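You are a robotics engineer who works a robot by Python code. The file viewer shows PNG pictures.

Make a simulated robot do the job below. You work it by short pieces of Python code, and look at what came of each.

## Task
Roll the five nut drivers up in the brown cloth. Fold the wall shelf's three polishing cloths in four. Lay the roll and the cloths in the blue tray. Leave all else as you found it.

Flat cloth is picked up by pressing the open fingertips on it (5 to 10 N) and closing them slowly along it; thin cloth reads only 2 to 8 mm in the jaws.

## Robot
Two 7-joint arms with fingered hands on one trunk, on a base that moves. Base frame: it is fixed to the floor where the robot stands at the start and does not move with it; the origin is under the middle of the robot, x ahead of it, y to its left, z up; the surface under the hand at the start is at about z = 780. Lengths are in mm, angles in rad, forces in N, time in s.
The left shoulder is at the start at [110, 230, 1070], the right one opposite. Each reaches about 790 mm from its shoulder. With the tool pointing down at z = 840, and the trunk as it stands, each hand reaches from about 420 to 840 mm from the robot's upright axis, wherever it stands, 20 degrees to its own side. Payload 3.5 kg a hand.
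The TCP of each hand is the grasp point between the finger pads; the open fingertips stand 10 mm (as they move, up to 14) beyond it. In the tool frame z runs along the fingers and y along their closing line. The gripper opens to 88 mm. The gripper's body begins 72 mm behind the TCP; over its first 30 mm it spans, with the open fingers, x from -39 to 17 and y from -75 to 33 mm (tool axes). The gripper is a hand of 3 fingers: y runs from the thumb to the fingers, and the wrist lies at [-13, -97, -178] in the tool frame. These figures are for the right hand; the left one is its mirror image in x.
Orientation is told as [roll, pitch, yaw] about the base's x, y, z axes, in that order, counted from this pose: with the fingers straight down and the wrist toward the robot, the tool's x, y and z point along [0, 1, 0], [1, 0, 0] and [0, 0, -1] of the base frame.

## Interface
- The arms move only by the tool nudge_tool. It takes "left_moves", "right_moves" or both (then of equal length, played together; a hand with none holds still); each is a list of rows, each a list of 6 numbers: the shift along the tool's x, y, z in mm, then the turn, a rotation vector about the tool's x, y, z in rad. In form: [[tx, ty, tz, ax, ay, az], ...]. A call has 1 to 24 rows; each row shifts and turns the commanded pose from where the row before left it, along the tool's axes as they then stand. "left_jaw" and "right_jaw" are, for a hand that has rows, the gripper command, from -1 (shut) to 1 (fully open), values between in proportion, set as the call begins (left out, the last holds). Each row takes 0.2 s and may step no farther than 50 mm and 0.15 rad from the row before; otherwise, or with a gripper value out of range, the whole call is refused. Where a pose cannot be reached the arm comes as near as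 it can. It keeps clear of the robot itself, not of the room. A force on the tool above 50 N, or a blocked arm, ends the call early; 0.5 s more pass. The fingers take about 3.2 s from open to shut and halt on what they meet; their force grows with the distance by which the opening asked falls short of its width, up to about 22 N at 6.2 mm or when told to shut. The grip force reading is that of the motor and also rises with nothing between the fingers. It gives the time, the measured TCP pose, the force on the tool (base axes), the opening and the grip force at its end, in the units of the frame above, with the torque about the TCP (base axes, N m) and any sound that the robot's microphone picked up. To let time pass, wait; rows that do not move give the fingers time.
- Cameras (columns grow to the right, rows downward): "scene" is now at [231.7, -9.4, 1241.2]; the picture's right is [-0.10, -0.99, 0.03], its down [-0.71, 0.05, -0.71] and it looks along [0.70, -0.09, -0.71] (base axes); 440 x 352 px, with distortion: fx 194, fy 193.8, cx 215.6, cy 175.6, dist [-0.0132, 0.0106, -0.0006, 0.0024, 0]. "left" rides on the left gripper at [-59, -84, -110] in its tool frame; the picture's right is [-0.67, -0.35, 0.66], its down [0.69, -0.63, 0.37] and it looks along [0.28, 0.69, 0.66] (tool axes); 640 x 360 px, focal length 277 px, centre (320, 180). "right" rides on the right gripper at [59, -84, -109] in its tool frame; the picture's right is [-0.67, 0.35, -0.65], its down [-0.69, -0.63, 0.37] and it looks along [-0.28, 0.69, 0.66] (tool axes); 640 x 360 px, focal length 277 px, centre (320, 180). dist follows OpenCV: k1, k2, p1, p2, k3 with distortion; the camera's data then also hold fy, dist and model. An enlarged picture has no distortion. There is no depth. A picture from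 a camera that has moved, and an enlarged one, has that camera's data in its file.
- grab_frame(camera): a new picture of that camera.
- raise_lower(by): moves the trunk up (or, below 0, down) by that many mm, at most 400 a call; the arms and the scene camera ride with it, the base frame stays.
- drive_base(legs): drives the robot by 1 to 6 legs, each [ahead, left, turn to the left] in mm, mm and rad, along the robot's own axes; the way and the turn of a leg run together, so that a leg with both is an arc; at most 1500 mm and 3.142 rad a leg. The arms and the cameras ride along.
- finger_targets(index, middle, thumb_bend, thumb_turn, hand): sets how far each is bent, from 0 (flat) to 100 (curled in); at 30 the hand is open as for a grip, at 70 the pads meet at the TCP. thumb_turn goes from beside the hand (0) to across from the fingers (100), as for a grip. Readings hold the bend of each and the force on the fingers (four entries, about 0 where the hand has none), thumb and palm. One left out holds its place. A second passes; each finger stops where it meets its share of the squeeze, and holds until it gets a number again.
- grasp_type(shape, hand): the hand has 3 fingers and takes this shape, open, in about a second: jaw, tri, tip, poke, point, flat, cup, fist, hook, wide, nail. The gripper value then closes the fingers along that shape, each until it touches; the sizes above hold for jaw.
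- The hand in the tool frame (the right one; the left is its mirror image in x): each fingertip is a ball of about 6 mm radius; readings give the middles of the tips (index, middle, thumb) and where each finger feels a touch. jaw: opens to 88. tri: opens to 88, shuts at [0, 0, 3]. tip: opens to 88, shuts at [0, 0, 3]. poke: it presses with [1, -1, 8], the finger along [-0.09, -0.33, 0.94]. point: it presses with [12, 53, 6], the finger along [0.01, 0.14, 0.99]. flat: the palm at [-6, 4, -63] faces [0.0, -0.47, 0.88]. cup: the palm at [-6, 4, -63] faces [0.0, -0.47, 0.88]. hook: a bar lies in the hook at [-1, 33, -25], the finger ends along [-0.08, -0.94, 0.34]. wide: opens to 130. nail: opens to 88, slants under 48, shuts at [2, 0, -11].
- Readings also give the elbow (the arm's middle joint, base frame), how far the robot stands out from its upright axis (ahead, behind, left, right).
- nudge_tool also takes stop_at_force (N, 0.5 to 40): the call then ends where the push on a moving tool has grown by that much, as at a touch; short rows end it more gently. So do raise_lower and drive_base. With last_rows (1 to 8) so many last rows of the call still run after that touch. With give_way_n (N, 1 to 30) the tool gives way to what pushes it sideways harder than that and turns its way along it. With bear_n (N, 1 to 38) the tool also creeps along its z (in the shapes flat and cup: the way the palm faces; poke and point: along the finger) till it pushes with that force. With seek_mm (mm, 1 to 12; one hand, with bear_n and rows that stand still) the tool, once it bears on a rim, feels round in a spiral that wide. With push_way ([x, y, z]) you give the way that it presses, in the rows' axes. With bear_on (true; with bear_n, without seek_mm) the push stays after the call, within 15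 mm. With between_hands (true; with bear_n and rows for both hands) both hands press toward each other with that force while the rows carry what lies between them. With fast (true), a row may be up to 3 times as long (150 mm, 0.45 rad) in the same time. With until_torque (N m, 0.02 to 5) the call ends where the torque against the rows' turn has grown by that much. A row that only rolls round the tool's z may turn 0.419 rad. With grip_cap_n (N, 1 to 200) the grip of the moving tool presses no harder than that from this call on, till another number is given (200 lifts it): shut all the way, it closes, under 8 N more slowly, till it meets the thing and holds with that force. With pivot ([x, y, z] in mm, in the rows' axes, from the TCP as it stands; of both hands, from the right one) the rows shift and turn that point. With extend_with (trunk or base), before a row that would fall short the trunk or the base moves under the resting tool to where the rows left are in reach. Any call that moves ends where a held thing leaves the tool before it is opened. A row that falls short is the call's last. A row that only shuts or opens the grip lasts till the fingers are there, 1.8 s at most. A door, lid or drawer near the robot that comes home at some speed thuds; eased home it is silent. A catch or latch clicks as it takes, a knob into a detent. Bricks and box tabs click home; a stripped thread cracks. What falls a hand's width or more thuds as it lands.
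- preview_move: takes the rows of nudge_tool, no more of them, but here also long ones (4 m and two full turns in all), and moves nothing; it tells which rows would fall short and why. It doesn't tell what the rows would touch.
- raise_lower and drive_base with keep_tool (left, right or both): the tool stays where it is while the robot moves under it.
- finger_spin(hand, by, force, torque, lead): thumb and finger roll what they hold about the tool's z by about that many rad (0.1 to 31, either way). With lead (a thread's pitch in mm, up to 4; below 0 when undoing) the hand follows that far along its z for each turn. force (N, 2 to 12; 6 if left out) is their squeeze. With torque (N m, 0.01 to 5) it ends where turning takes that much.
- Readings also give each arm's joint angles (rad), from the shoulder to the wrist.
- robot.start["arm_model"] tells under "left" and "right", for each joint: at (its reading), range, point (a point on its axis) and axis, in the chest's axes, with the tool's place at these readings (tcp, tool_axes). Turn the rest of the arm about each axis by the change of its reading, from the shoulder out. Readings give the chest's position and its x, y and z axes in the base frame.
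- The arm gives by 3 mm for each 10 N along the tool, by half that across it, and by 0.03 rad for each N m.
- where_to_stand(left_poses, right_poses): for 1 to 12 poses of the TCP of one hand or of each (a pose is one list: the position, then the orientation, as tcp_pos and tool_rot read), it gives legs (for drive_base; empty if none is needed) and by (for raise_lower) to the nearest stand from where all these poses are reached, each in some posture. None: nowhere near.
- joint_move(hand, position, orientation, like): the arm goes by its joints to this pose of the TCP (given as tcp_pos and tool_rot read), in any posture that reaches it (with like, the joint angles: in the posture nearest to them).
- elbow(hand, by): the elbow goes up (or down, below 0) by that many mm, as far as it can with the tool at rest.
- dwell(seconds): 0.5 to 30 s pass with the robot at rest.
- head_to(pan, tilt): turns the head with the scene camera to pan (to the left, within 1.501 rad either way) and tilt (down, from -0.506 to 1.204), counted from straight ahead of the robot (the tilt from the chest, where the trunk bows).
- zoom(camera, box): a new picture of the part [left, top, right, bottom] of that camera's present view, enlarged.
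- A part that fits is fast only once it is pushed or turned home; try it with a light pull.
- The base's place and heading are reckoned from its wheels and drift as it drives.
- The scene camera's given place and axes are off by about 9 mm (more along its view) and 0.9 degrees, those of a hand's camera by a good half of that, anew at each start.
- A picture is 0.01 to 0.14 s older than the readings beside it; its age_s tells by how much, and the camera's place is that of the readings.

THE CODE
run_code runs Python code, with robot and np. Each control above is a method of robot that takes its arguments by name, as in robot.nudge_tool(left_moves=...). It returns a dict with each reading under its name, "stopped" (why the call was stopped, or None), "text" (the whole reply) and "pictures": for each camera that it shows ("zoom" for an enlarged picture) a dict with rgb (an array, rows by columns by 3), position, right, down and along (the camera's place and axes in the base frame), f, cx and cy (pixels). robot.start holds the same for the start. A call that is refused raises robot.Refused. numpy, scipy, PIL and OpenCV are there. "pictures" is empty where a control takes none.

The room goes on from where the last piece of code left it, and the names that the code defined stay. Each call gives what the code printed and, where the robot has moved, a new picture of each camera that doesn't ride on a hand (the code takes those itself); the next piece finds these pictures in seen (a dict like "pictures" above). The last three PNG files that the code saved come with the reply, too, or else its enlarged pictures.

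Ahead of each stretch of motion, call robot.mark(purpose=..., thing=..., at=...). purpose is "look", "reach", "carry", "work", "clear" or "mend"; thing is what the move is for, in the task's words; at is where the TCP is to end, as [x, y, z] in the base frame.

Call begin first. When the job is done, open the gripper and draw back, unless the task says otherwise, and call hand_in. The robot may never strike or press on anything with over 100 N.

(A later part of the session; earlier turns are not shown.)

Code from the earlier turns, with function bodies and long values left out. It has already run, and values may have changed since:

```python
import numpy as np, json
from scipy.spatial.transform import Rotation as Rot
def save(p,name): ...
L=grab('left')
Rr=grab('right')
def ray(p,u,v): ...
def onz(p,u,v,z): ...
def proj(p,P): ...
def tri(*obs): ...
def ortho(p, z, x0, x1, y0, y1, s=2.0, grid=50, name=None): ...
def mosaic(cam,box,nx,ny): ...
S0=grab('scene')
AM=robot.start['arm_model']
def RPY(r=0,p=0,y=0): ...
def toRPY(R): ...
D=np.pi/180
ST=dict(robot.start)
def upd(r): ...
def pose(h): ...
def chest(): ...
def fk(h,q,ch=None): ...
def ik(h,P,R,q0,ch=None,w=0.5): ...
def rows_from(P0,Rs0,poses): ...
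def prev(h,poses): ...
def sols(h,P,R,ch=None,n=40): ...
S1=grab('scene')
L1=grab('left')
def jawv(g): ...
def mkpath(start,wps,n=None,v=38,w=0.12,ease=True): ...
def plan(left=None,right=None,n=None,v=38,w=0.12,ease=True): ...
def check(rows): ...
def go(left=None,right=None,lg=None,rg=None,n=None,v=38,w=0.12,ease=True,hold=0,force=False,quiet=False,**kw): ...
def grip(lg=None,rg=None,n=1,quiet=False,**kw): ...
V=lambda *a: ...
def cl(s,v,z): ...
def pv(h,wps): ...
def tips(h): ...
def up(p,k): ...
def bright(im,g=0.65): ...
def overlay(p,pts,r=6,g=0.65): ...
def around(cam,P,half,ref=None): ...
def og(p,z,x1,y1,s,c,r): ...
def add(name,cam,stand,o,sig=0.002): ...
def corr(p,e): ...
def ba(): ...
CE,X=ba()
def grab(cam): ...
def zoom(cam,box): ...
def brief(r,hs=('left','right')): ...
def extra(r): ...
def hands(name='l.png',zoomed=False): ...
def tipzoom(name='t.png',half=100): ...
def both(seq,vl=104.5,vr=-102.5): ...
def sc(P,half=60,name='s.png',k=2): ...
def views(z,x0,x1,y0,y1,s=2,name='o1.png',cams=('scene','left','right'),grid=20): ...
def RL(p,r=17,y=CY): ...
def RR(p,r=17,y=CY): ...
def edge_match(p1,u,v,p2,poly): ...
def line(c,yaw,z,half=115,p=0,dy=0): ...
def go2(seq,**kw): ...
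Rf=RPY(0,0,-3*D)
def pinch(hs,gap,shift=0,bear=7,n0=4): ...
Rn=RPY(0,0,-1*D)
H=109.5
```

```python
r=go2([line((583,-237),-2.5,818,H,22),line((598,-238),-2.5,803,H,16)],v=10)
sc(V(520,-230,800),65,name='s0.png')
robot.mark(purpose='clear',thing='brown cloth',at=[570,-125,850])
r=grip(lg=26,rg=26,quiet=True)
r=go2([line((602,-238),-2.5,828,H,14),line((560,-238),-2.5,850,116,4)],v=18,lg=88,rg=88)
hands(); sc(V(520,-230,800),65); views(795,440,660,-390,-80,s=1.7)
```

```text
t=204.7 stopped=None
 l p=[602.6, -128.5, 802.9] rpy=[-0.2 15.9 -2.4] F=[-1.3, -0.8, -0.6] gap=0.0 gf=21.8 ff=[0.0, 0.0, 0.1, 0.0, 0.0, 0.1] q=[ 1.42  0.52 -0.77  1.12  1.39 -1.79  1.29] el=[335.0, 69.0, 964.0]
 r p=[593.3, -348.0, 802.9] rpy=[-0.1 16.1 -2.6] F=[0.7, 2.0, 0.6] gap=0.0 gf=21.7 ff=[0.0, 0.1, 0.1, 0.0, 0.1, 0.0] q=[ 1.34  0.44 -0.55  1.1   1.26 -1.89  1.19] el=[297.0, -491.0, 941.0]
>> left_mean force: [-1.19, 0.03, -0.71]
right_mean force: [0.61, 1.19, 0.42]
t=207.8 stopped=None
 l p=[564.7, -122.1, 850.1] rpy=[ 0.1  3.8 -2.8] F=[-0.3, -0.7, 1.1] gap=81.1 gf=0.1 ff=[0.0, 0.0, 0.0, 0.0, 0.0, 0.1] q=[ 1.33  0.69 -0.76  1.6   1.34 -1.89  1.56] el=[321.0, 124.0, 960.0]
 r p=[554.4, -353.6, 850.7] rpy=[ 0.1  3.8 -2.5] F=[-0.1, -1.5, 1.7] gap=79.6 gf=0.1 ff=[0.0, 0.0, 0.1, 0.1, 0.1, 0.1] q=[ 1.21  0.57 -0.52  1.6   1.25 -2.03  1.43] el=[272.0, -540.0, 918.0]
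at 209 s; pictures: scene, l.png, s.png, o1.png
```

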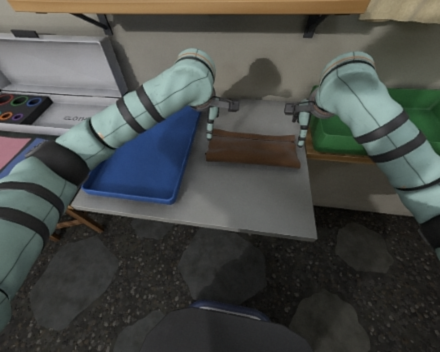

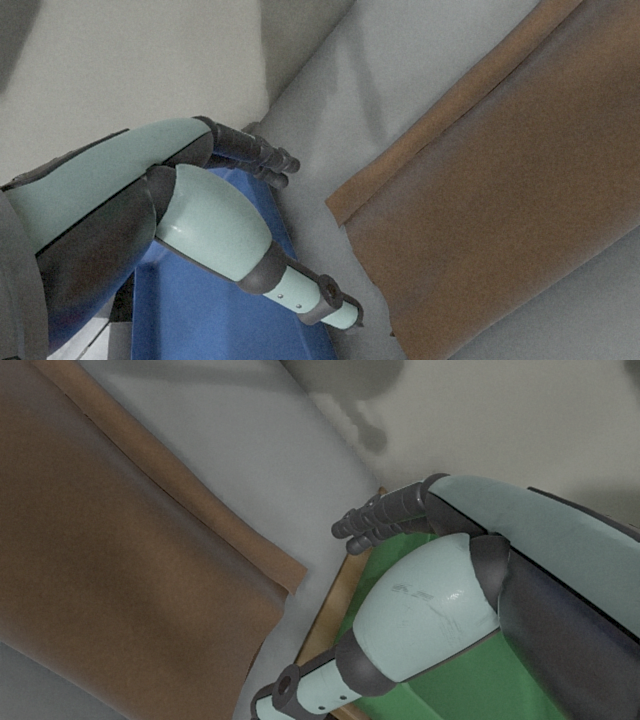

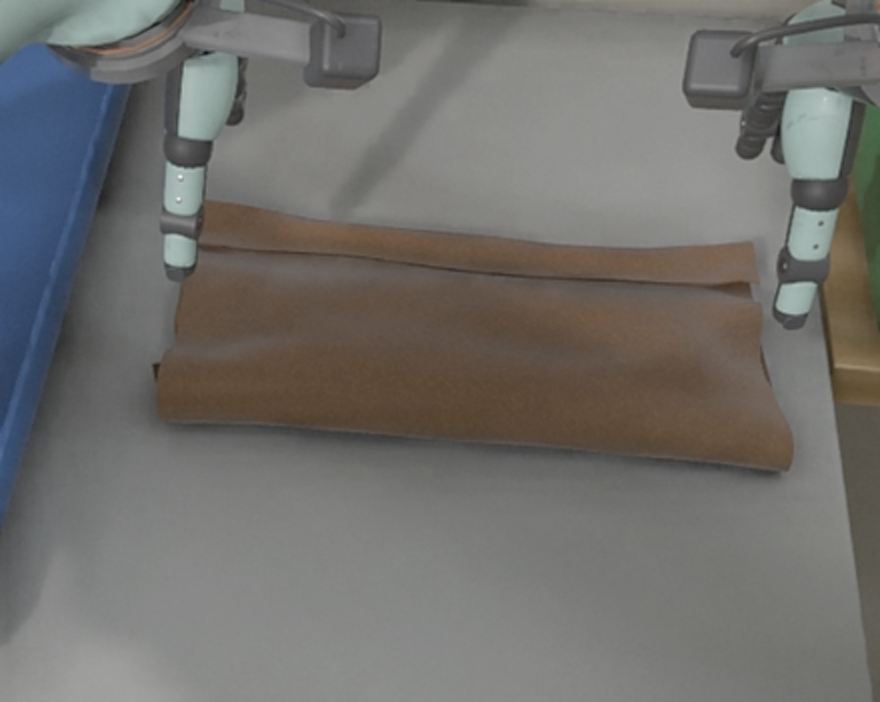

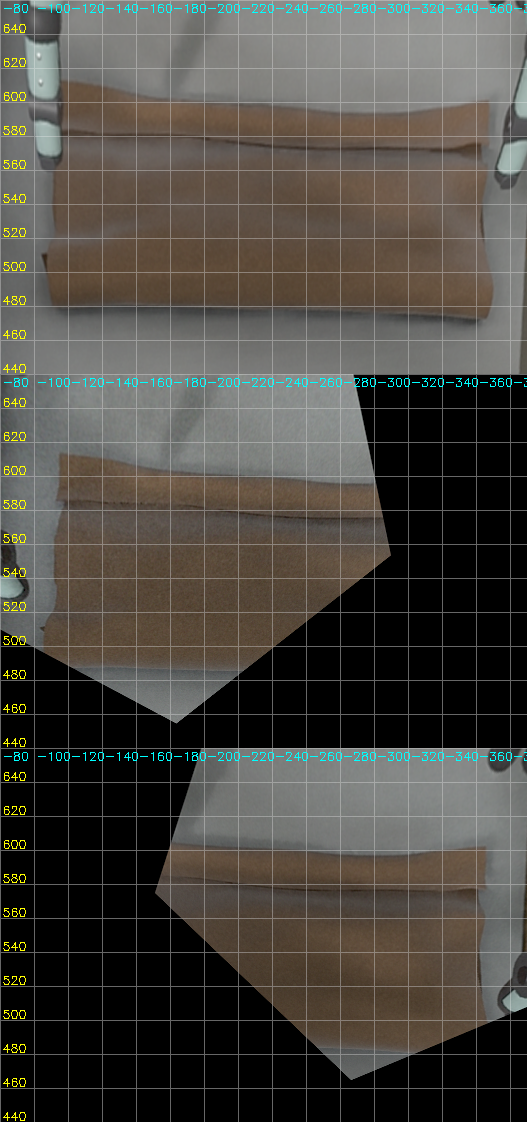

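```python
def chest_at(x,y,hd):
    bx,by,bh=ST['robot x, y, heading']; c,C=chest()
    Rz=Rot.from_rotvec([0,0,hd-bh]).as_matrix()
    return Rz@(c-V(bx,by,0))+V(x,y,0), Rz@C
def track(h,poses,q0,ch=None,verbose=True):
    q=np.array(q0); lo,hi=np.array(AM[h]['range']).T; worst=0
    for P,T in poses:
        q,e=ik(h,P,T,q,ch,w=1.0); worst=max(worst,e)
    if verbose: print(h,'err',round(worst,1),'q',q,'margin',np.minimum(q-lo,hi-q).min().round(2),'elbow',fk(h,q,ch)[2][3].round(0))
    return q,worst
bx,by,bh=ST['robot x, y, heading']
for dh in(20,25,30):
    ch=chest_at(bx,by,bh+dh*D); Rz=Rot.from_rotvec([0,0,dh*D]).as_matrix(); print('turn',dh)
    for h,Pg,Pe,ye in(('left',V(530,-130,870),V(398,22,800),70),('right',V(520,-352,870),V(618,8,800),80)):
        q,_=track(h,mkpath(pose(h),[(Pg,RPY(0,0,-3*D))],6),ST[h+'_joint angles'],verbose=False)
        st=(Rz@(Pg-V(bx,by,0))+V(bx,by,0),Rz@RPY(0,0,-3*D))
        track(h,mkpath(st,[(Pe+V(0,-30,60),RPY(0,0,ye*D)),(Pe,RPY(0,0,ye*D))],14),q,ch)
views(785,330,800,-80,220,s=1.8,cams=('scene',))
```

```text
turn 20
left err 0.0 q [ 2.37  0.38 -2.27  1.77  2.02 -1.33  2.98] margin 0.02 elbow [ 238.   78. 1199.]
right err 6.1 q [ 1.68  0.16 -0.55  0.19  1.65 -1.24 -0.6 ] margin 0.16 elbow [ 360. -236. 1017.]
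turn 25
left err 0.0 q [ 2.26  0.36 -2.1   1.67  2.   -1.52  2.98] margin 0.02 elbow [ 225.  107. 1170.]
right err 0.0 q [ 1.46  0.32 -0.37  0.61  1.47 -1.42 -0.34] margin 0.58 elbow [ 384. -262.  966.]
turn 30
left err 0.0 q [ 2.13  0.31 -1.91  1.56  1.96 -1.73  2.98] margin 0.02 elbow [ 209.  130. 1132.]
right err 0.0 q [ 1.31  0.45 -0.34  0.87  1.48 -1.5  -0.2 ] margin 0.83 elbow [ 399. -276.  937.]
at 211 s; pictures: o1.png
```

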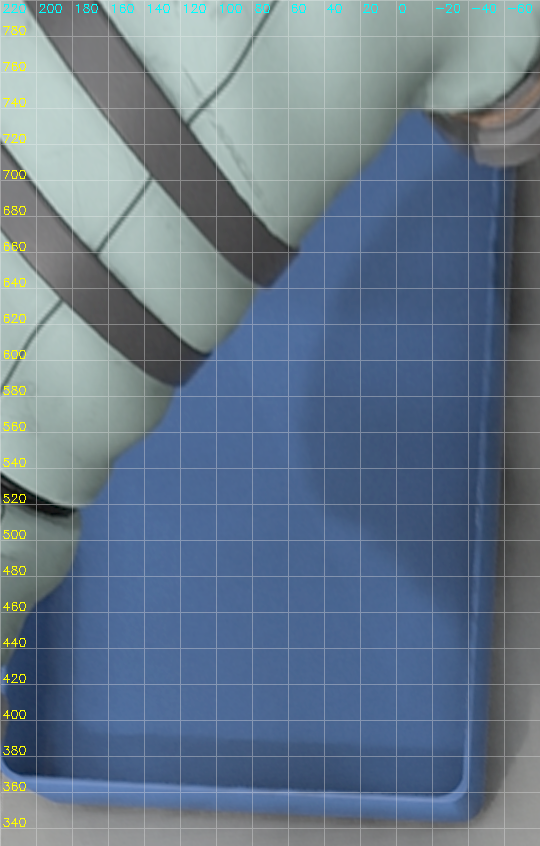

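```python
robot.mark(purpose='reach',thing='the roll',at=[529,-135,792])
Rn=RPY(0,0,-2.5*D)
r=go(left=[(V(530,-132,835),Rn),(V(522,-134,808),Rn),(V(526,-134.5,797),Rn),(V(531,-135,792),Rn)],right=[(V(522,-353,835),Rn),(V(514,-352,808),Rn),(V(518,-352,797),Rn),(V(523,-352.5,792),Rn)],v=14)
hands('l0.png')
rows=[[0,-0.3,0,0,0,0]]*10+[[0]*6]*7
r=upd(robot.nudge_tool(left_moves=rows,right_moves=rows,left_jaw=-1,right_jaw=-1)); print(extra(r)); print(brief(r))
hands(); sc(V(520,-230,800),65);
```

```text
t=213.5 stopped=None
 l p=[531.0, -134.9, 792.6] rpy=[ 0.1  0.4 -2.3] F=[-1.2, -1.7, 1.0] gap=81.1 gf=0.1 ff=[0.1, 0.0, 0.0, 0.0, 0.0, 0.0] q=[ 1.19  0.68 -0.84  1.75  1.14 -1.83  1.67] el=[302.0, 133.0, 922.0]
 r p=[522.8, -353.0, 791.9] rpy=[ 0.1  0.2 -2.5] F=[-0.7, -1.7, 2.2] gap=79.6 gf=0.1 ff=[0.0, 0.0, 0.1, 0.0, 0.1, 0.1] q=[ 1.02  0.59 -0.58  1.76  1.06 -1.9   1.45] el=[237.0, -559.0, 877.0]
left_mean force: [0.4, -2.18, 4.79]
right_mean force: [0.57, -1.42, 1.57]
t=221.0 stopped=None
 l p=[528.1, -135.0, 793.5] rpy=[ 0.   0.3 -2.3] F=[0.0, -2.1, 4.6] gap=0.0 gf=21.8 ff=[0.0, 0.0, 0.0, 0.0, 0.0, 0.0] q=[ 1.19  0.68 -0.84  1.76  1.14 -1.84  1.68] el=[301.0, 134.0, 921.0]
 r p=[519.4, -352.7, 792.5] rpy=[ 0.1  0.1 -2.5] F=[0.6, -1.5, 1.6] gap=0.0 gf=22.1 ff=[0.1, 0.0, 0.1, 0.0, 0.0, 0.0] q=[ 1.02  0.59 -0.58  1.78  1.06 -1.91  1.46] el=[235.0, -559.0, 876.0]
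at 221 s; pictures: scene, l0.png, l.png, s.png
```

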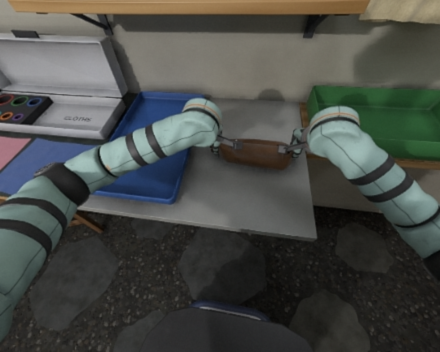

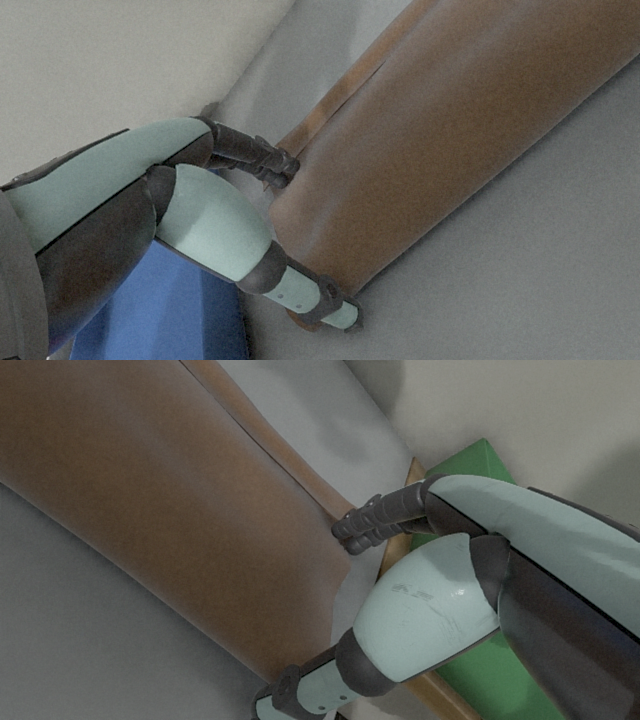

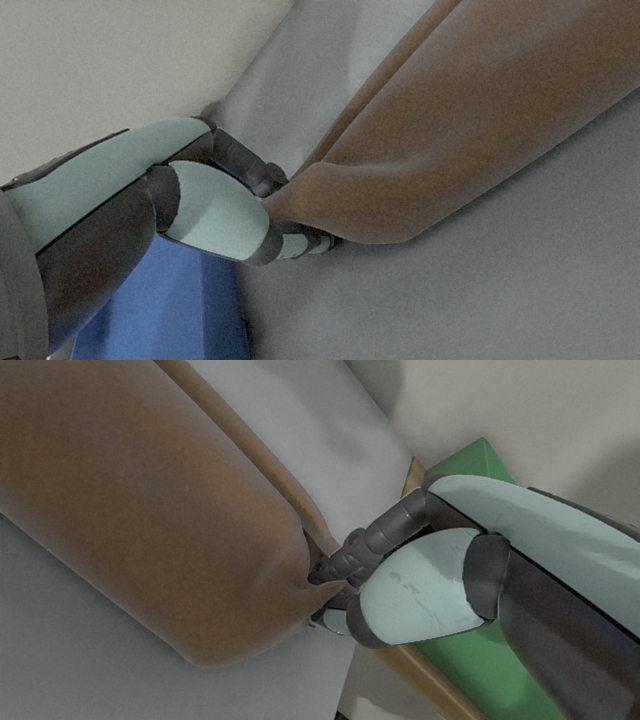

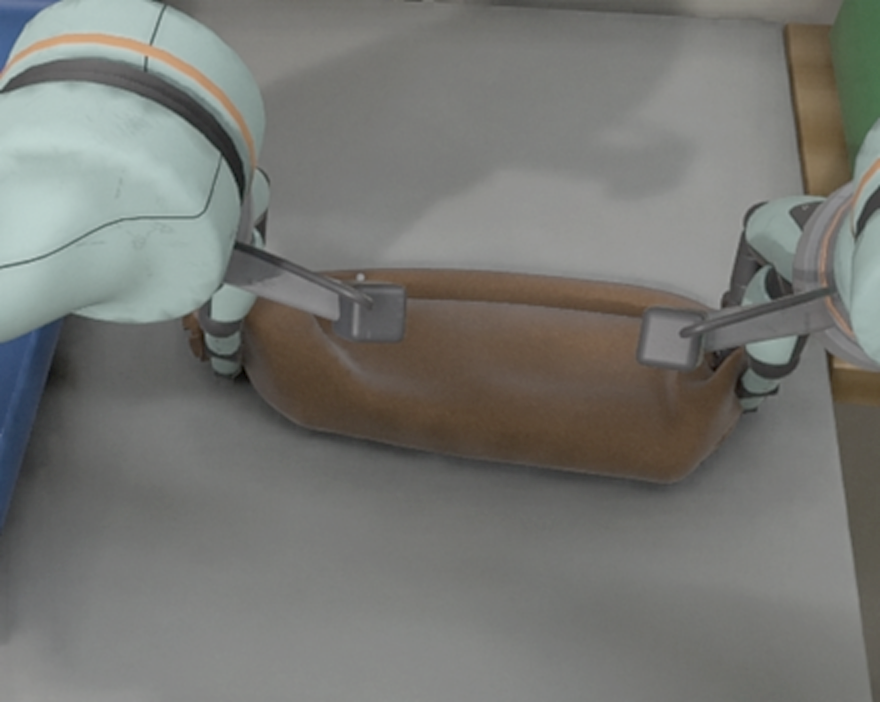

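```python
tipzoom('t0.png',130)
robot.mark(purpose='carry',thing='the roll',at=[398,22,800])
r=go(left=[(V(528,-137,835),Rn)],right=[(V(519.5,-350,835),Rn)],n=7,hold=2)
hands(); sc(V(520,-230,810),65);
```

```text
>> left_mean force: [-1.73, -1.16, -1.92]
right_mean force: [1.33, -2.37, -1.57]
t=222.9 stopped=None
 l p=[528.1, -137.2, 833.8] rpy=[-0.2 -0.1 -2.8] F=[-2.0, -1.3, -2.0] gap=0.0 gf=22.3 ff=[0.1, 0.1, 0.0, 0.0, 0.0, 0.0] q=[ 1.25  0.7  -0.8   1.8   1.25 -1.93  1.72] el=[310.0, 133.0, 940.0]
 r p=[520.5, -350.0, 834.5] rpy=[ 0.   0.2 -2.5] F=[1.5, -2.6, -1.5] gap=0.0 gf=22.5 ff=[0.0, 0.1, 0.0, 0.1, 0.0, 0.0] q=[ 1.09  0.6  -0.54  1.8   1.18 -2.05  1.53] el=[250.0, -556.0, 893.0]
at 223 s; pictures: scene, t0.png, l.png, s.png
```

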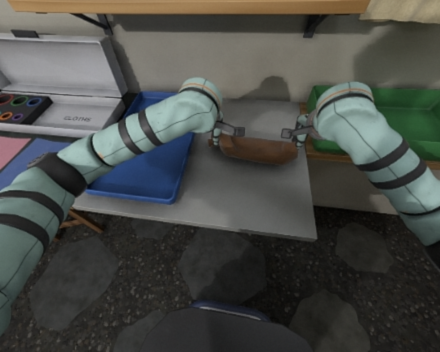

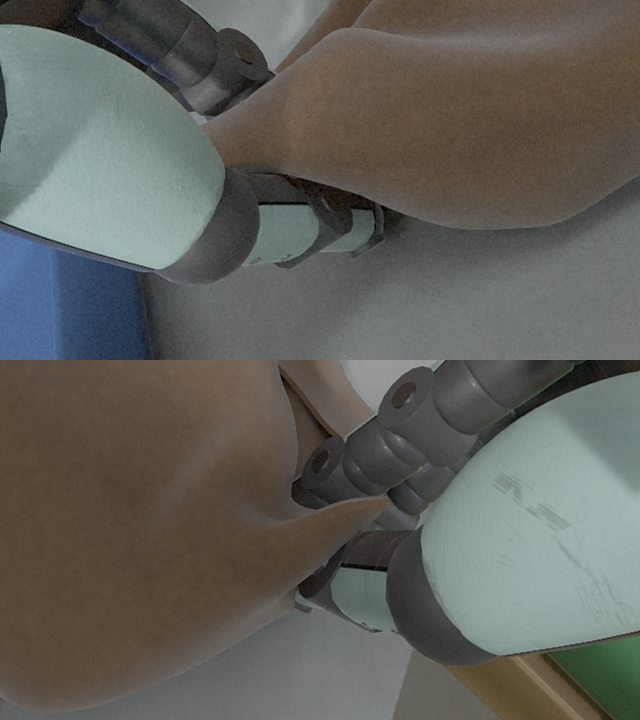

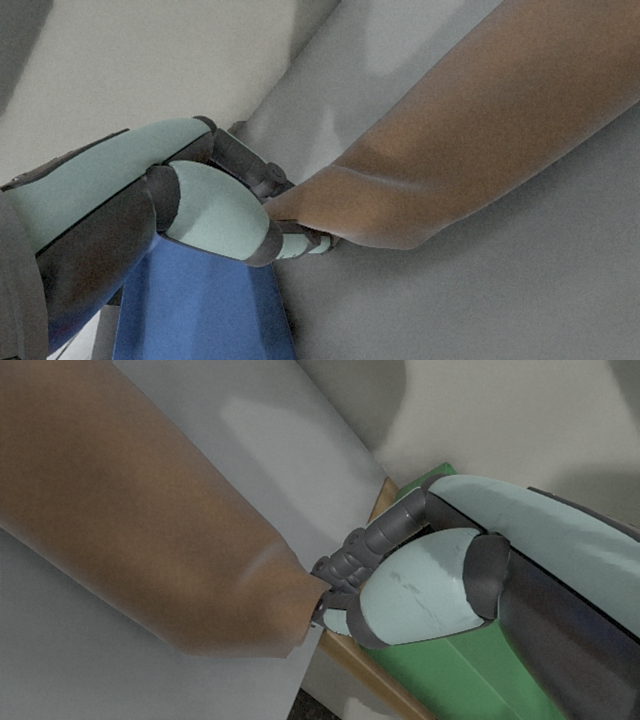

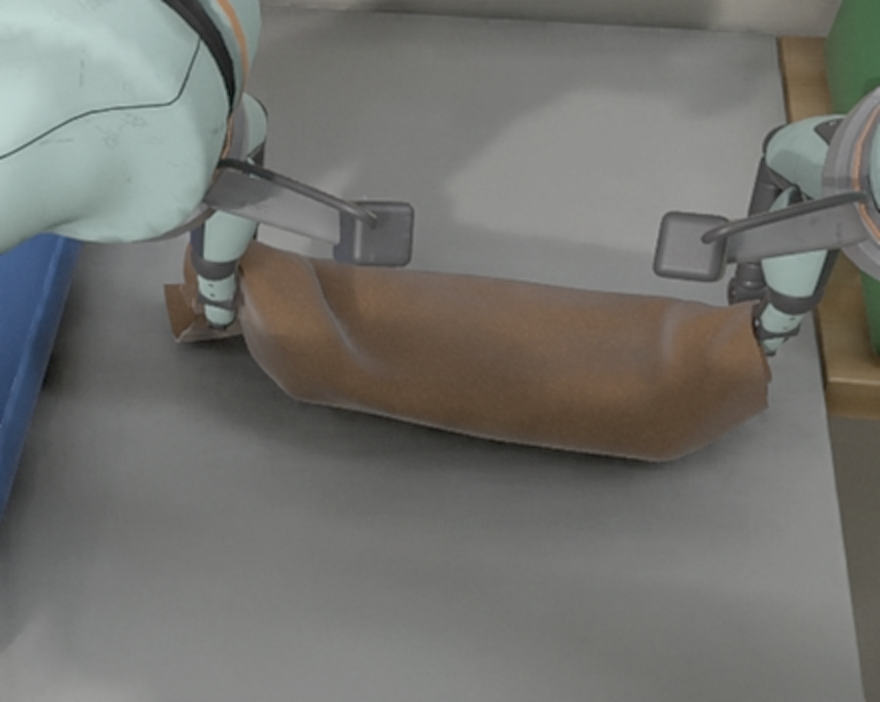

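```python
a=around('right',V(510,-345,825),110); s=up(around('scene',V(515,-335,820),37),2)
save(bright(a['rgb'],0.55),'a.png'); save(bright(s['rgb'],0.55),'b.png')
S=around('scene',V(520,-230,810),65); l=grab('left'); rr=grab('right')
print(tri((up(S,2),665,461),(rr,180,290)), tri((up(S,2),298,402),(l,412,247)), tri((up(S,2),767,407),(rr,288,297)), tri((up(S,2),752,303),(rr,322,219)))
```

```text
(array([ 476.46, -317.37,  800.91]), [1.9, 1.9]) (array([ 491.3 , -169.86,  808.22]), [1.7, 1.7]) (array([ 495.71, -357.48,  814.78]), [0.3, 0.3]) (array([ 536.01, -351.15,  829.47]), [1.2, 1.2])
at 223 s; pictures: a.png, b.png
```

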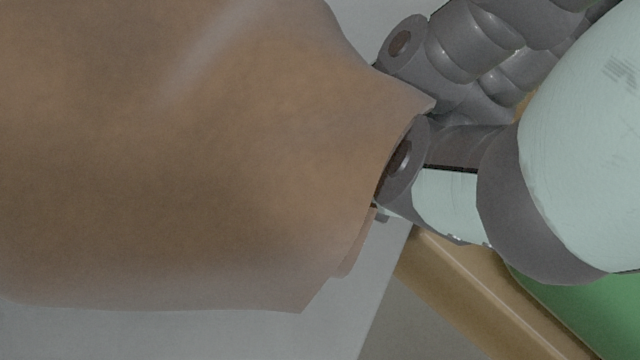

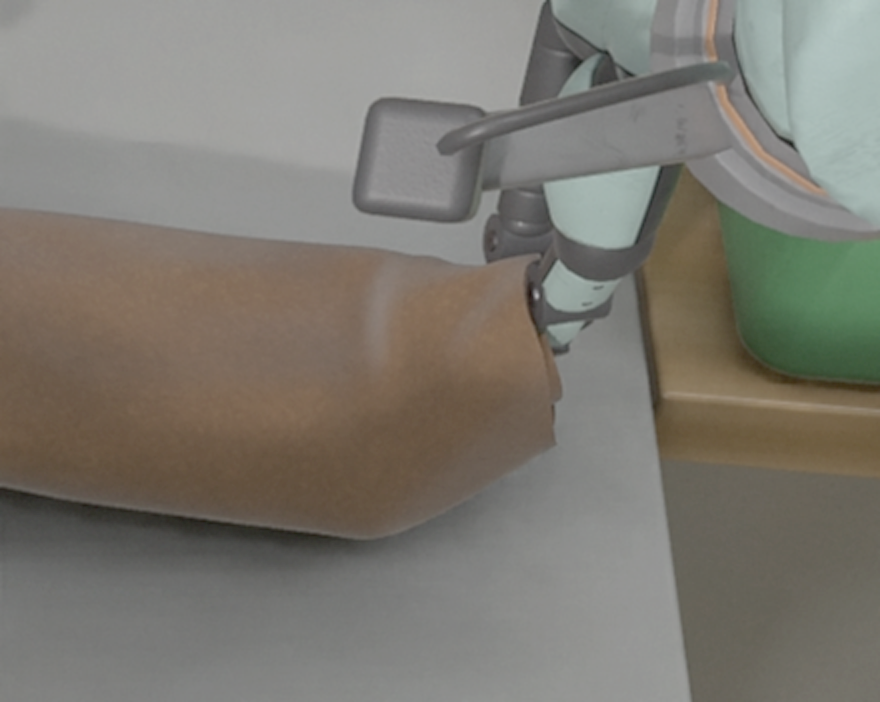

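```python
r=go(left=[(V(528,-138,872),Rn)],right=[(V(520,-349,882),Rn)],n=6,hold=2)
l,rr=hands(); S=sc(V(520,-230,840),65);
```

```text
>> left_mean force: [-1.69, -0.38, -1.73]
right_mean force: [0.44, -0.64, -0.68]
t=224.9 stopped=None
 l p=[527.7, -138.0, 871.9] rpy=[-0.2  0.  -2.3] F=[-1.5, -0.6, -1.9] gap=0.0 gf=21.9 ff=[0.0, 0.0, 0.0, 0.0, 0.1, 0.0] q=[ 1.33  0.71 -0.78  1.81  1.37 -2.03  1.77] el=[319.0, 130.0, 962.0]
 r p=[519.4, -348.9, 881.4] rpy=[ 0.1  0.2 -2.5] F=[0.7, -0.4, -0.9] gap=0.0 gf=21.9 ff=[0.0, 0.0, 0.0, 0.1, 0.0, 0.1] q=[ 1.18  0.61 -0.5   1.82  1.34 -2.2   1.62] el=[266.0, -553.0, 918.0]
at 225 s; pictures: scene, l.png, s.png
```

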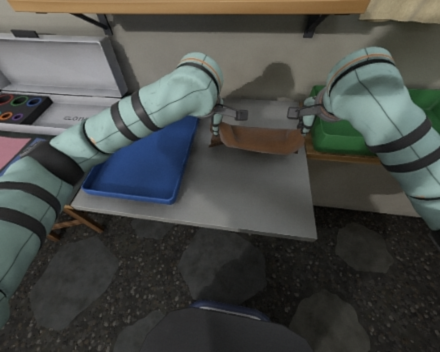

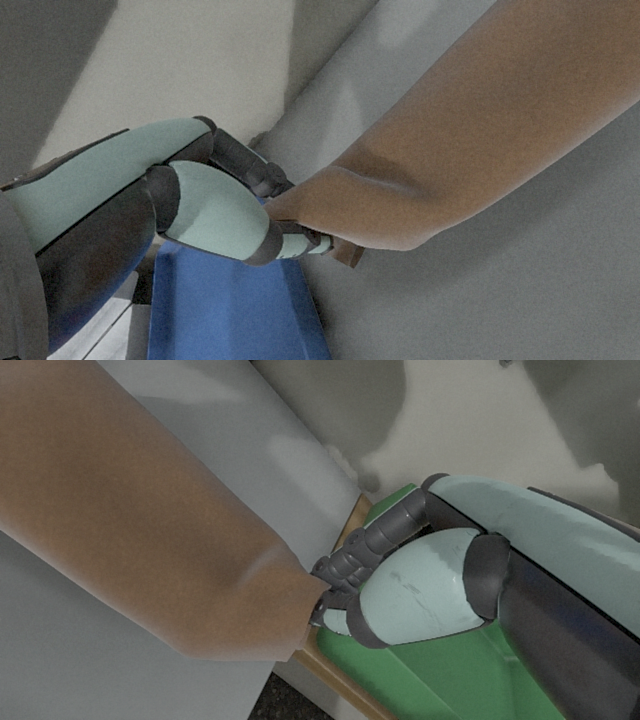

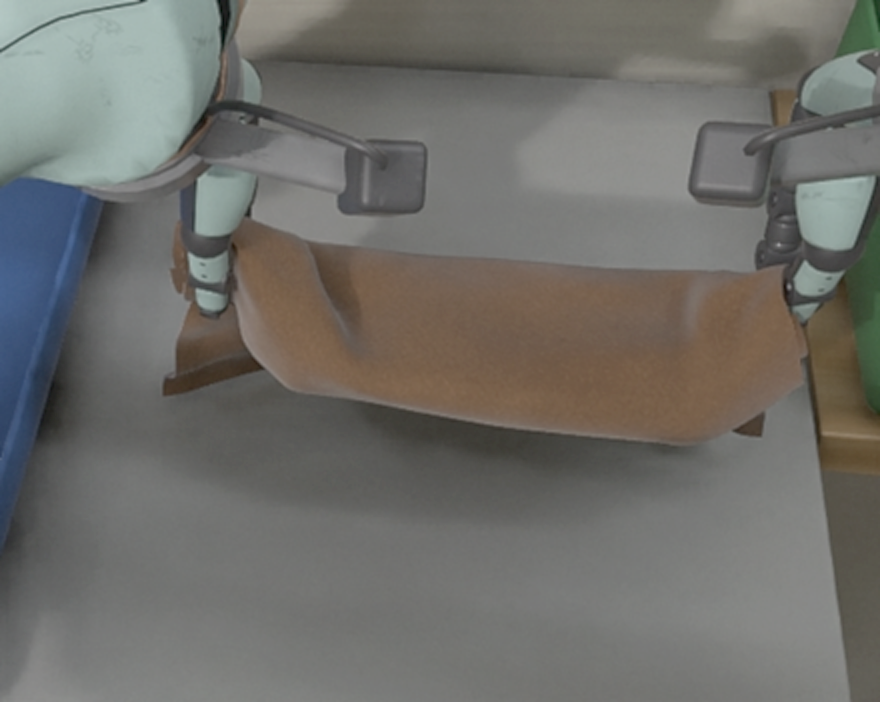

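```python
def rollp(c,psi,z,yl,yr,dz=10,half=105.5):
    n=V(-np.sin(psi*D),np.cos(psi*D),0); c=V(c[0],c[1],z)
    return (c+half*n,RPY(0,0,yl*D)),(c-half*n+V(0,0,dz),RPY(0,0,yr*D))
r=go2([rollp((512,-262),14,892,6,14)],v=14,w=0.06,quiet=True)
r=upd(robot.drive_base(legs=[[0,0,33*D]])); print(extra(r)); print(brief(r)); print(r['robot x, y, heading'])
hands(); views(785,330,800,-120,240,s=1.8,cams=('scene',))
```

```text
t=229.0 stopped=None
 l p=[374.9, 142.8, 891.5] rpy=[ 0.2 -0.1 39.2] F=[-0.9, -2.0, -1.0] gap=0.0 gf=22.1 ff=[0.1, 0.1, 0.0, 0.0, 0.0, 0.0] q=[ 1.44  0.69 -0.87  1.91  1.6  -2.34  2.25] el=[98.0, 285.0, 986.0]
 r p=[529.5, -0.8, 902.4] rpy=[-0.5 -0.1 47.2] F=[-0.1, -2.5, -0.5] gap=0.0 gf=22.1 ff=[0.0, 0.1, 0.0, 0.0, 0.0, 0.0] q=[ 1.19  0.64 -0.39  1.73  1.4  -2.01  1.15] el=[411.0, -317.0, 927.0]
[-76.5, -196.0, 0.526]
at 230 s; pictures: scene, l.png, o1.png
```

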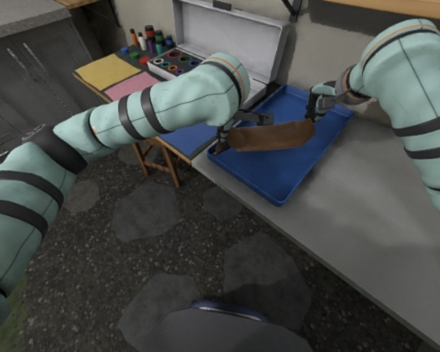

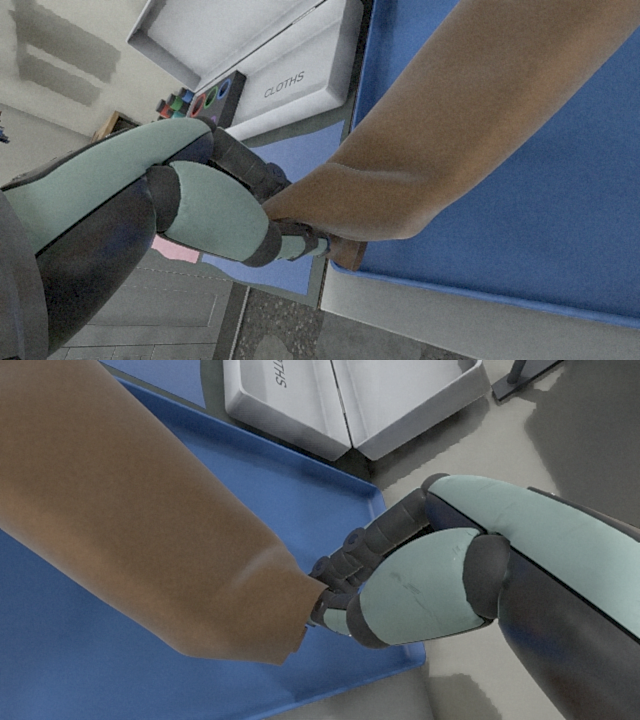

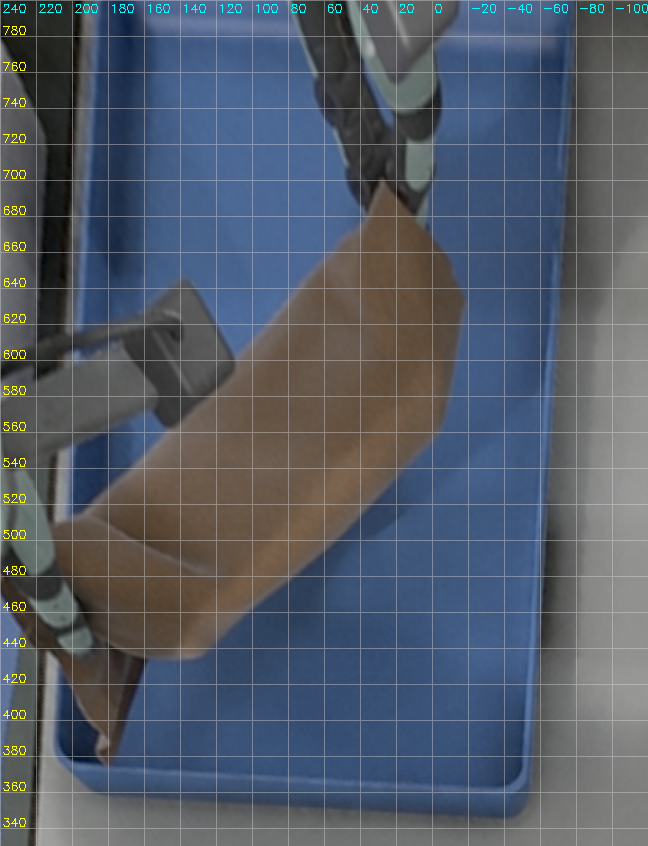

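```python
r=go2([rollp((485,30),68,888,50,66),rollp((508,-14),86,878,60,80)],v=18,w=0.07,hold=1)
l,rr=hands(); views(809,330,800,-120,240,s=1.8,cams=('scene',)); S=sc(V(510,-20,840),65)
```

```text
>> the right wrist leant on something, up to 22 N
stops so far: 1
stopped in row 6 (right hand): the arm was blocked (hand on something outside); the commanded pose is now the measured one
t=232.2 stopped=stopped in row 6 (right hand): the arm was blocked (hand on something outside); the commanded pose is now the measured one
 l p=[384.2, 85.6, 888.4] rpy=[ 0.4 -0.1 47.4] F=[0.5, -1.8, 0.4] gap=0.0 gf=22.1 ff=[0.0, 0.0, 0.0, 0.0, 0.1, 0.0] q=[ 1.64  0.57 -1.09  1.83  1.76 -2.42  2.64] el=[140.0, 250.0, 1024.0]
 r p=[565.1, -5.9, 899.4] rpy=[-0.4 -0.2 59.7] F=[0.8, -0.1, -1.1] gap=0.0 gf=21.7 ff=[0.0, 0.0, 0.0, 0.0, 0.0, 0.1] q=[ 1.2   0.65 -0.32  1.55  1.46 -1.86  0.72] el=[413.0, -318.0, 931.0]
at 233 s; pictures: scene, l.png, o1.png, s.png
```

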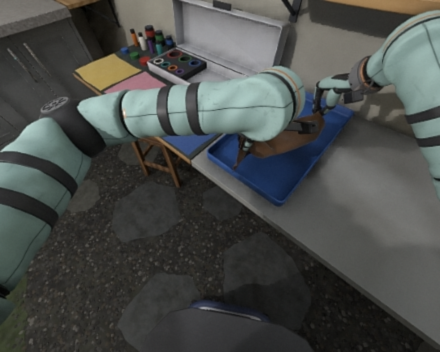

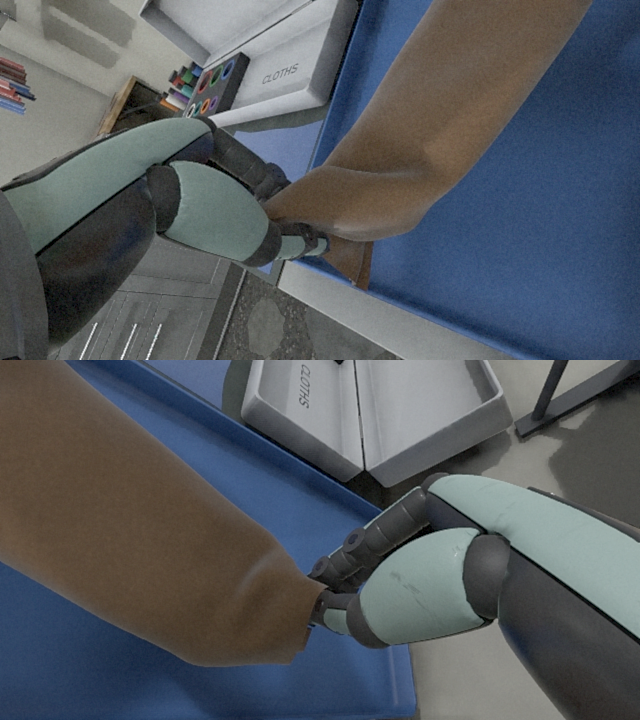

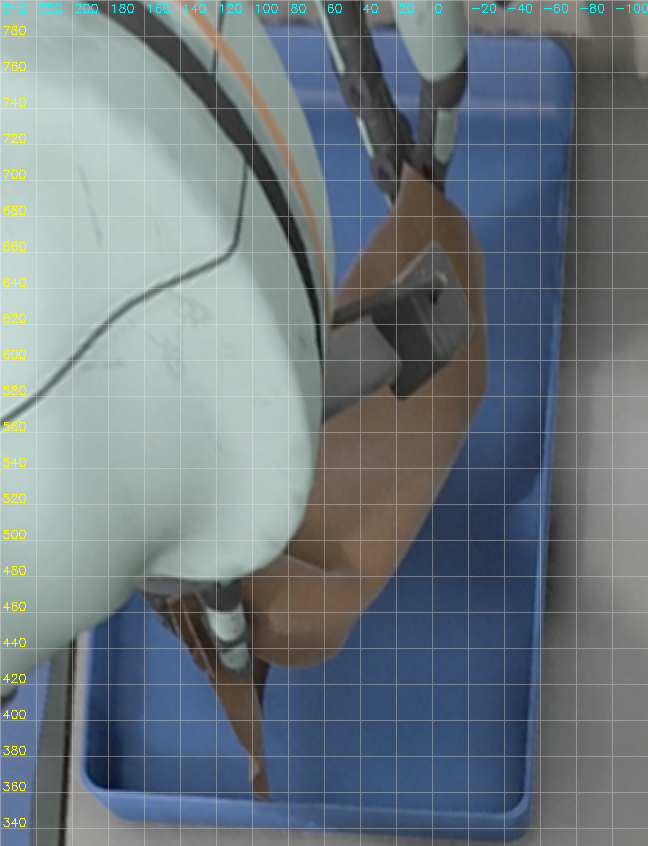

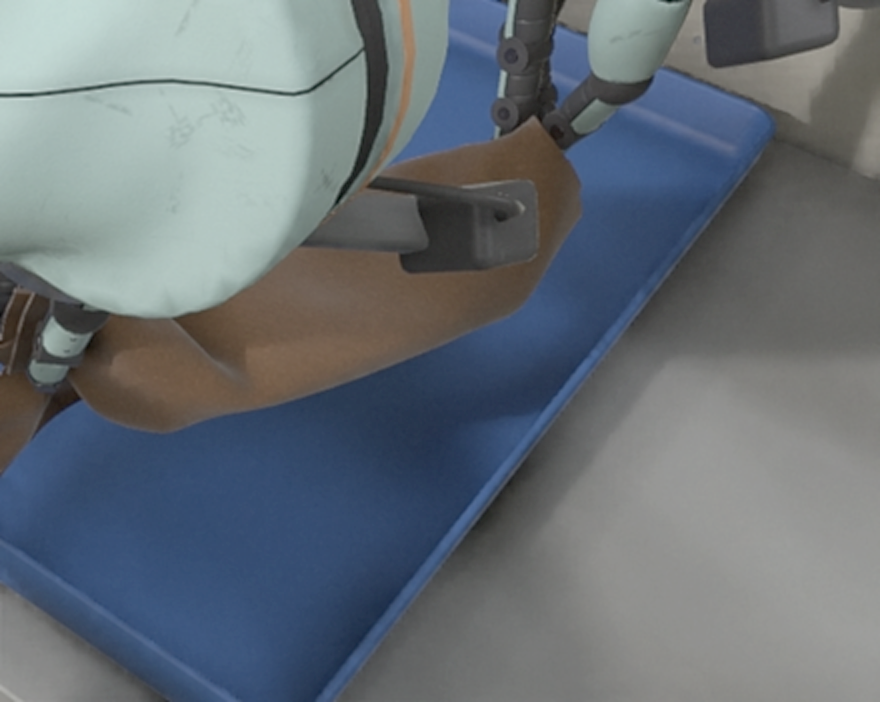

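```python
cS0,cL,cR0,cL1,cS1=corr(S0,CE['scene']),corr(L,CE['left']),corr(Rr,CE['right']),corr(L1,CE['left']),corr(S1,CE['scene'])
print(tri((cS0,38,83),(cL,402,184)), tri((cS0,40,94),(cL,405,189)))
a=ortho(cL1,1110,520,860,-450,300,s=1.4,grid=20); b=ortho(cS0,1110,520,860,-450,300,s=1.4,grid=20); c=ortho(cL,1110,520,860,-450,300,s=1.4,grid=20)
save(bright(np.vstack([a,b,c])),'o1.png')
print(fk('right',ST['right_joint angles'])[2].round(0))
```

```text
(array([ 581.18,  248.66, 1120.96]), [0.1, 0.1]) (array([ 582.14,  253.3 , 1104.86]), [2.5, 2.5])
[[  87. -302. 1042.]
 [ 137. -347. 1048.]
 [ 218. -345. 1008.]
 [ 414. -318.  930.]
 [ 467. -248.  969.]
 [ 523.  -98. 1080.]
 [ 540.  -69. 1036.]]
at 233 s; pictures: o1.png
```

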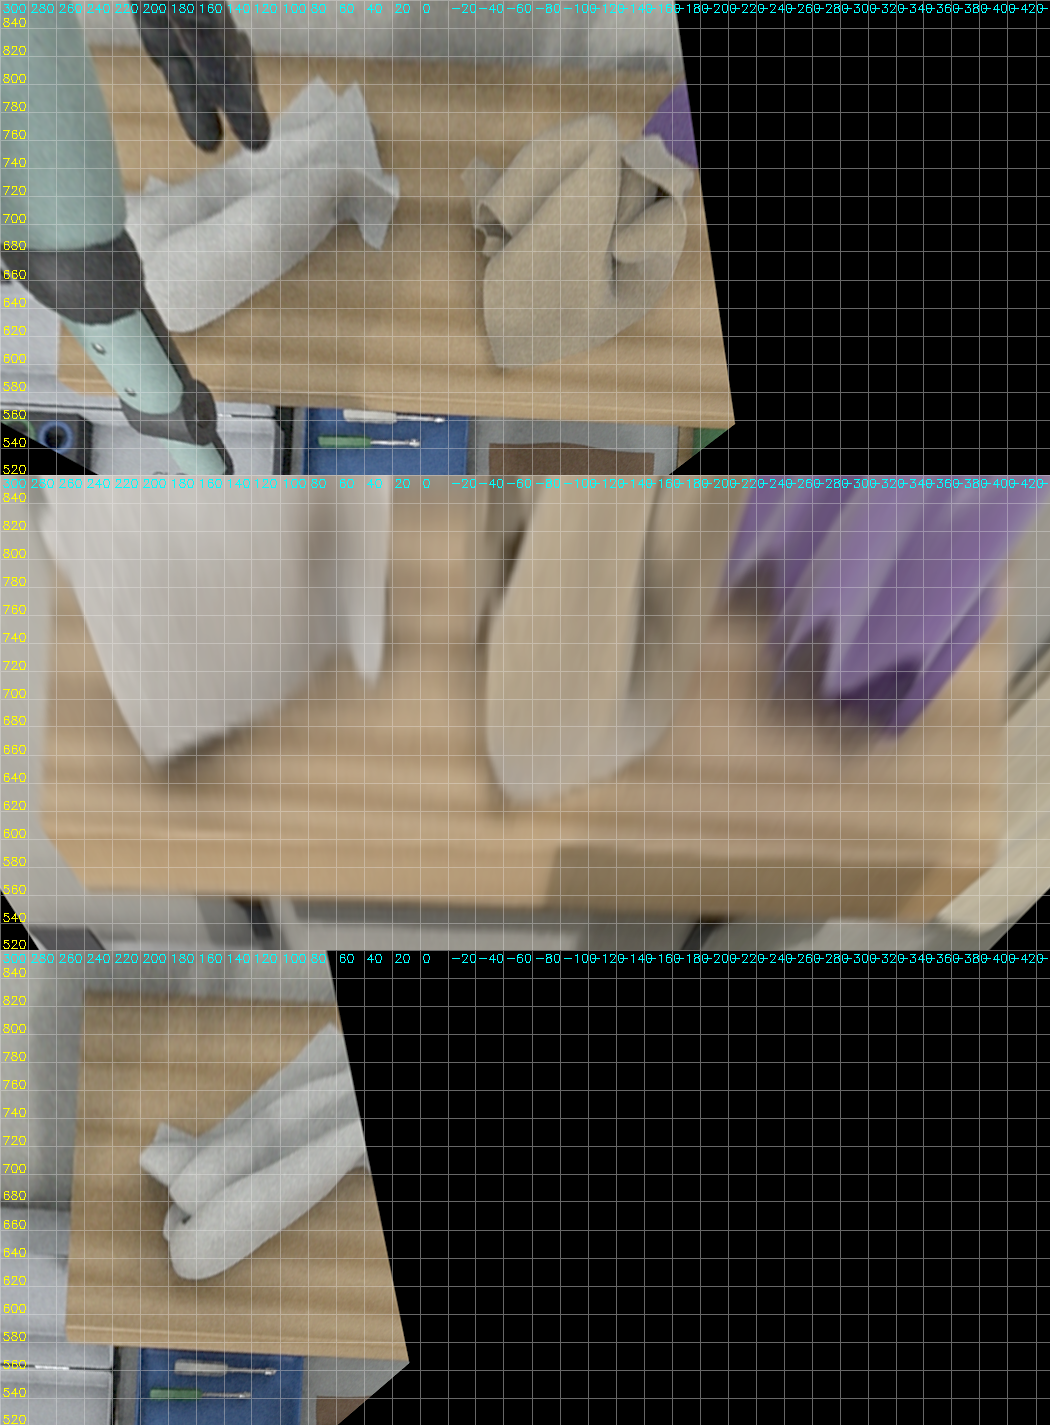

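```python
def body(h,P,T):
    m=1 if h=='right' else -1
    S=[((-13*m,-97,-178),55),((-13*m,-64,-134),45),((-11*m,-20,-87),40),((0,20,-70),22),((59*m,-84,-109),20)]
    return [(P+T@np.array(c,float),r) for c,r in S]
def shelf_d(p):
    dx=max(567+0.055*p[1]-p[0],0); dy=max(p[1]-252,-388-p[1],0); dz=max(1103-p[2],p[2]-1121,0)
    return np.sqrt(dx*dx+dy*dy+dz*dz)
def table_d(p):
    dx=max(312+0.056*p[1]-p[0],0); dy=max(-400-p[1],0); dz=max(p[2]-782,0)
    return np.sqrt(dx*dx+dy*dy+dz*dz)
def clearance(rows):
    out={}
    for h,R_ in rows.items():
        p,T=pose(h); q=np.array(ST[h+'_joint angles']); ms=mt=mw=1e9
        for k,x in enumerate(R_):
            p=p+T@np.array(x[:3]); T=T@Rot.from_rotvec(x[3:]).as_matrix(); S=body(h,p,T)
            if k%2==0 or k==len(R_)-1:
                q,e=ik(h,p,T,q,w=1.0); J=fk(h,q)[2]
                S=S+[(J[3]+(J[5]-J[3])*t,48) for t in(0,.33,.66)]
            ms=min(ms,min(shelf_d(c)-r for c,r in S)); mt=min(mt,min(table_d(c)-r for c,r in S)); mw=min(mw,min(806+0.055*c[1]-c[0]-r for c,r in S))
        out[h]=(round(ms),round(mt),round(mw))
    return out
def go(left=None,right=None,lg=None,rg=None,n=None,v=38,w=0.12,ease=True,hold=0,force=False,quiet=False,dry=False,**kw):
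    rows,n=plan(left,right,n,v,w,ease)
    ok,t=check(rows); c=clearance(rows); tight=any(min(x)<3 for x in c.values())
    if dry or not ok or tight or any(min(x)<15 for x in c.values()): print('PREVIEW:',t.split('\n')[0] if ok else t,'clearance (shelf,table,wall)',c,'rows',n)
    if dry: return ok and not tight
    if (not ok or tight) and not force: raise RuntimeError('not in reach or too tight')
    for h in rows: rows[h]=rows[h]+[[0]*6]*hold
    n+=hold
    for i in range(0,n,24):
        a={h+'_moves':x[i:i+24] for h,x in rows.items()}
        if lg is not None and i==0: a['left_jaw']=jawv(lg)
        if rg is not None and i==0: a['right_jaw']=jawv(rg)
        r=upd(robot.nudge_tool(**a,**kw)); e=extra(r)
        if e.strip() and (not quiet or r['stopped']): print('>>',e)
        if r['stopped']: break
    if not quiet or r['stopped']: print(brief(r,tuple(rows)))
    return r
seq=[rollp((452,14),76,882,54,68),rollp((452,-14),86,872,60,78,dz=8)]
go2(seq,v=16,w=0.07,dry=True)
seq2=seq+[rollp((478,-14),86,852,60,80,dz=6),rollp((505,0),86,828,60,80,dz=6),rollp((512,16),86,803,60,80,dz=4)]
go2(seq2,v=16,w=0.07,dry=True)
```

```text
PREVIEW: every row is in reach clearance (shelf,table,wall) {'left': (205, 137, 396), 'right': (-11, 88, 195)} rows 9
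PREVIEW: every row is in reach clearance (shelf,table,wall) {'left': (189, 68, 366), 'right': (-11, 72, 133)} rows 15
at 233 s; pictures: scene
```

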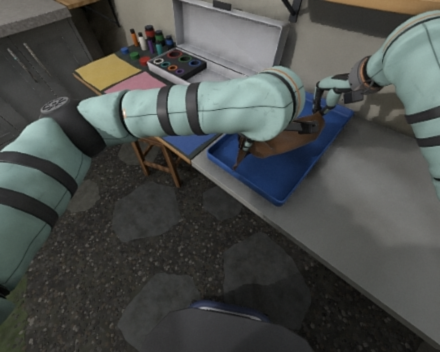

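```python
def rollq(c,psi,z,yl,yr,dz,rr):
    a,b=rollp(c,psi,z,yl,yr,dz); return a,(b[0],RPY(rr*D,0,yr*D))
seq=[rollq((462,26),70,884,51,63,10,-8),rollq((462,0),80,877,57,72,8,-15),rollq((470,-16),86,866,60,78,7,-17)]
seq2=seq+[rollq((492,-8),86,842,60,80,6,-15),rollq((508,6),86,820,60,80,6,-10),rollq((512,18),86,802,60,80,4,-6)]
ps=mkpath(pose('right'),[s[1] for s in seq2],18)
print([round(min(shelf_d(c)-r for c,r in body('right',*p))) for p in [pose('right')]+ps])
go2(seq2,v=16,w=0.07,dry=True)
```

```text
[-11, -8, -3, 3, 8, 11, 12, 14, 16, 16, 16, 17, 18, 23, 30, 39, 49, 59, 64]
PREVIEW: every row is in reach clearance (shelf,table,wall) {'left': (189, 67, 366), 'right': (-7, 72, 150)} rows 15
at 233 s; pictures: scene
```

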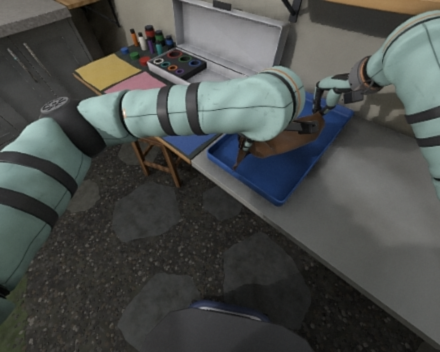

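```python
r=go2(seq,v=14,w=0.06,force=True,hold=1)
l,rr=hands(); views(809,300,800,-120,240,s=1.7,cams=('scene',)); S=sc(V(470,-20,840),70)
```

```text
PREVIEW: every row is in reach clearance (shelf,table,wall) {'left': (205, 131, 396), 'right': (-8, 82, 203)} rows 10
>> the right wrist leant on something, up to 10 N
stops so far: 1
t=236.0 stopped=None
 l p=[365.5, -9.8, 865.6] rpy=[ 0.1  0.  60. ] F=[-1.2, 0.2, -0.5] gap=0.0 gf=21.7 ff=[0.0, 0.0, 0.0, 0.1, 0.0, 0.0] q=[ 2.12  0.36 -1.61  1.74  2.01 -2.04  3.02] el=[183.0, 156.0, 1139.0]
 r p=[575.6, -22.8, 873.1] rpy=[-16.8  -0.1  78. ] F=[1.0, -1.5, 0.5] gap=0.0 gf=22.5 ff=[0.0, 0.0, 0.0, 0.0, 0.0, 0.0] q=[ 1.11  0.68 -0.34  1.63  1.37 -1.74  0.27] el=[407.0, -340.0, 912.0]
at 236 s; pictures: scene, l.png, o1.png, s.png
```

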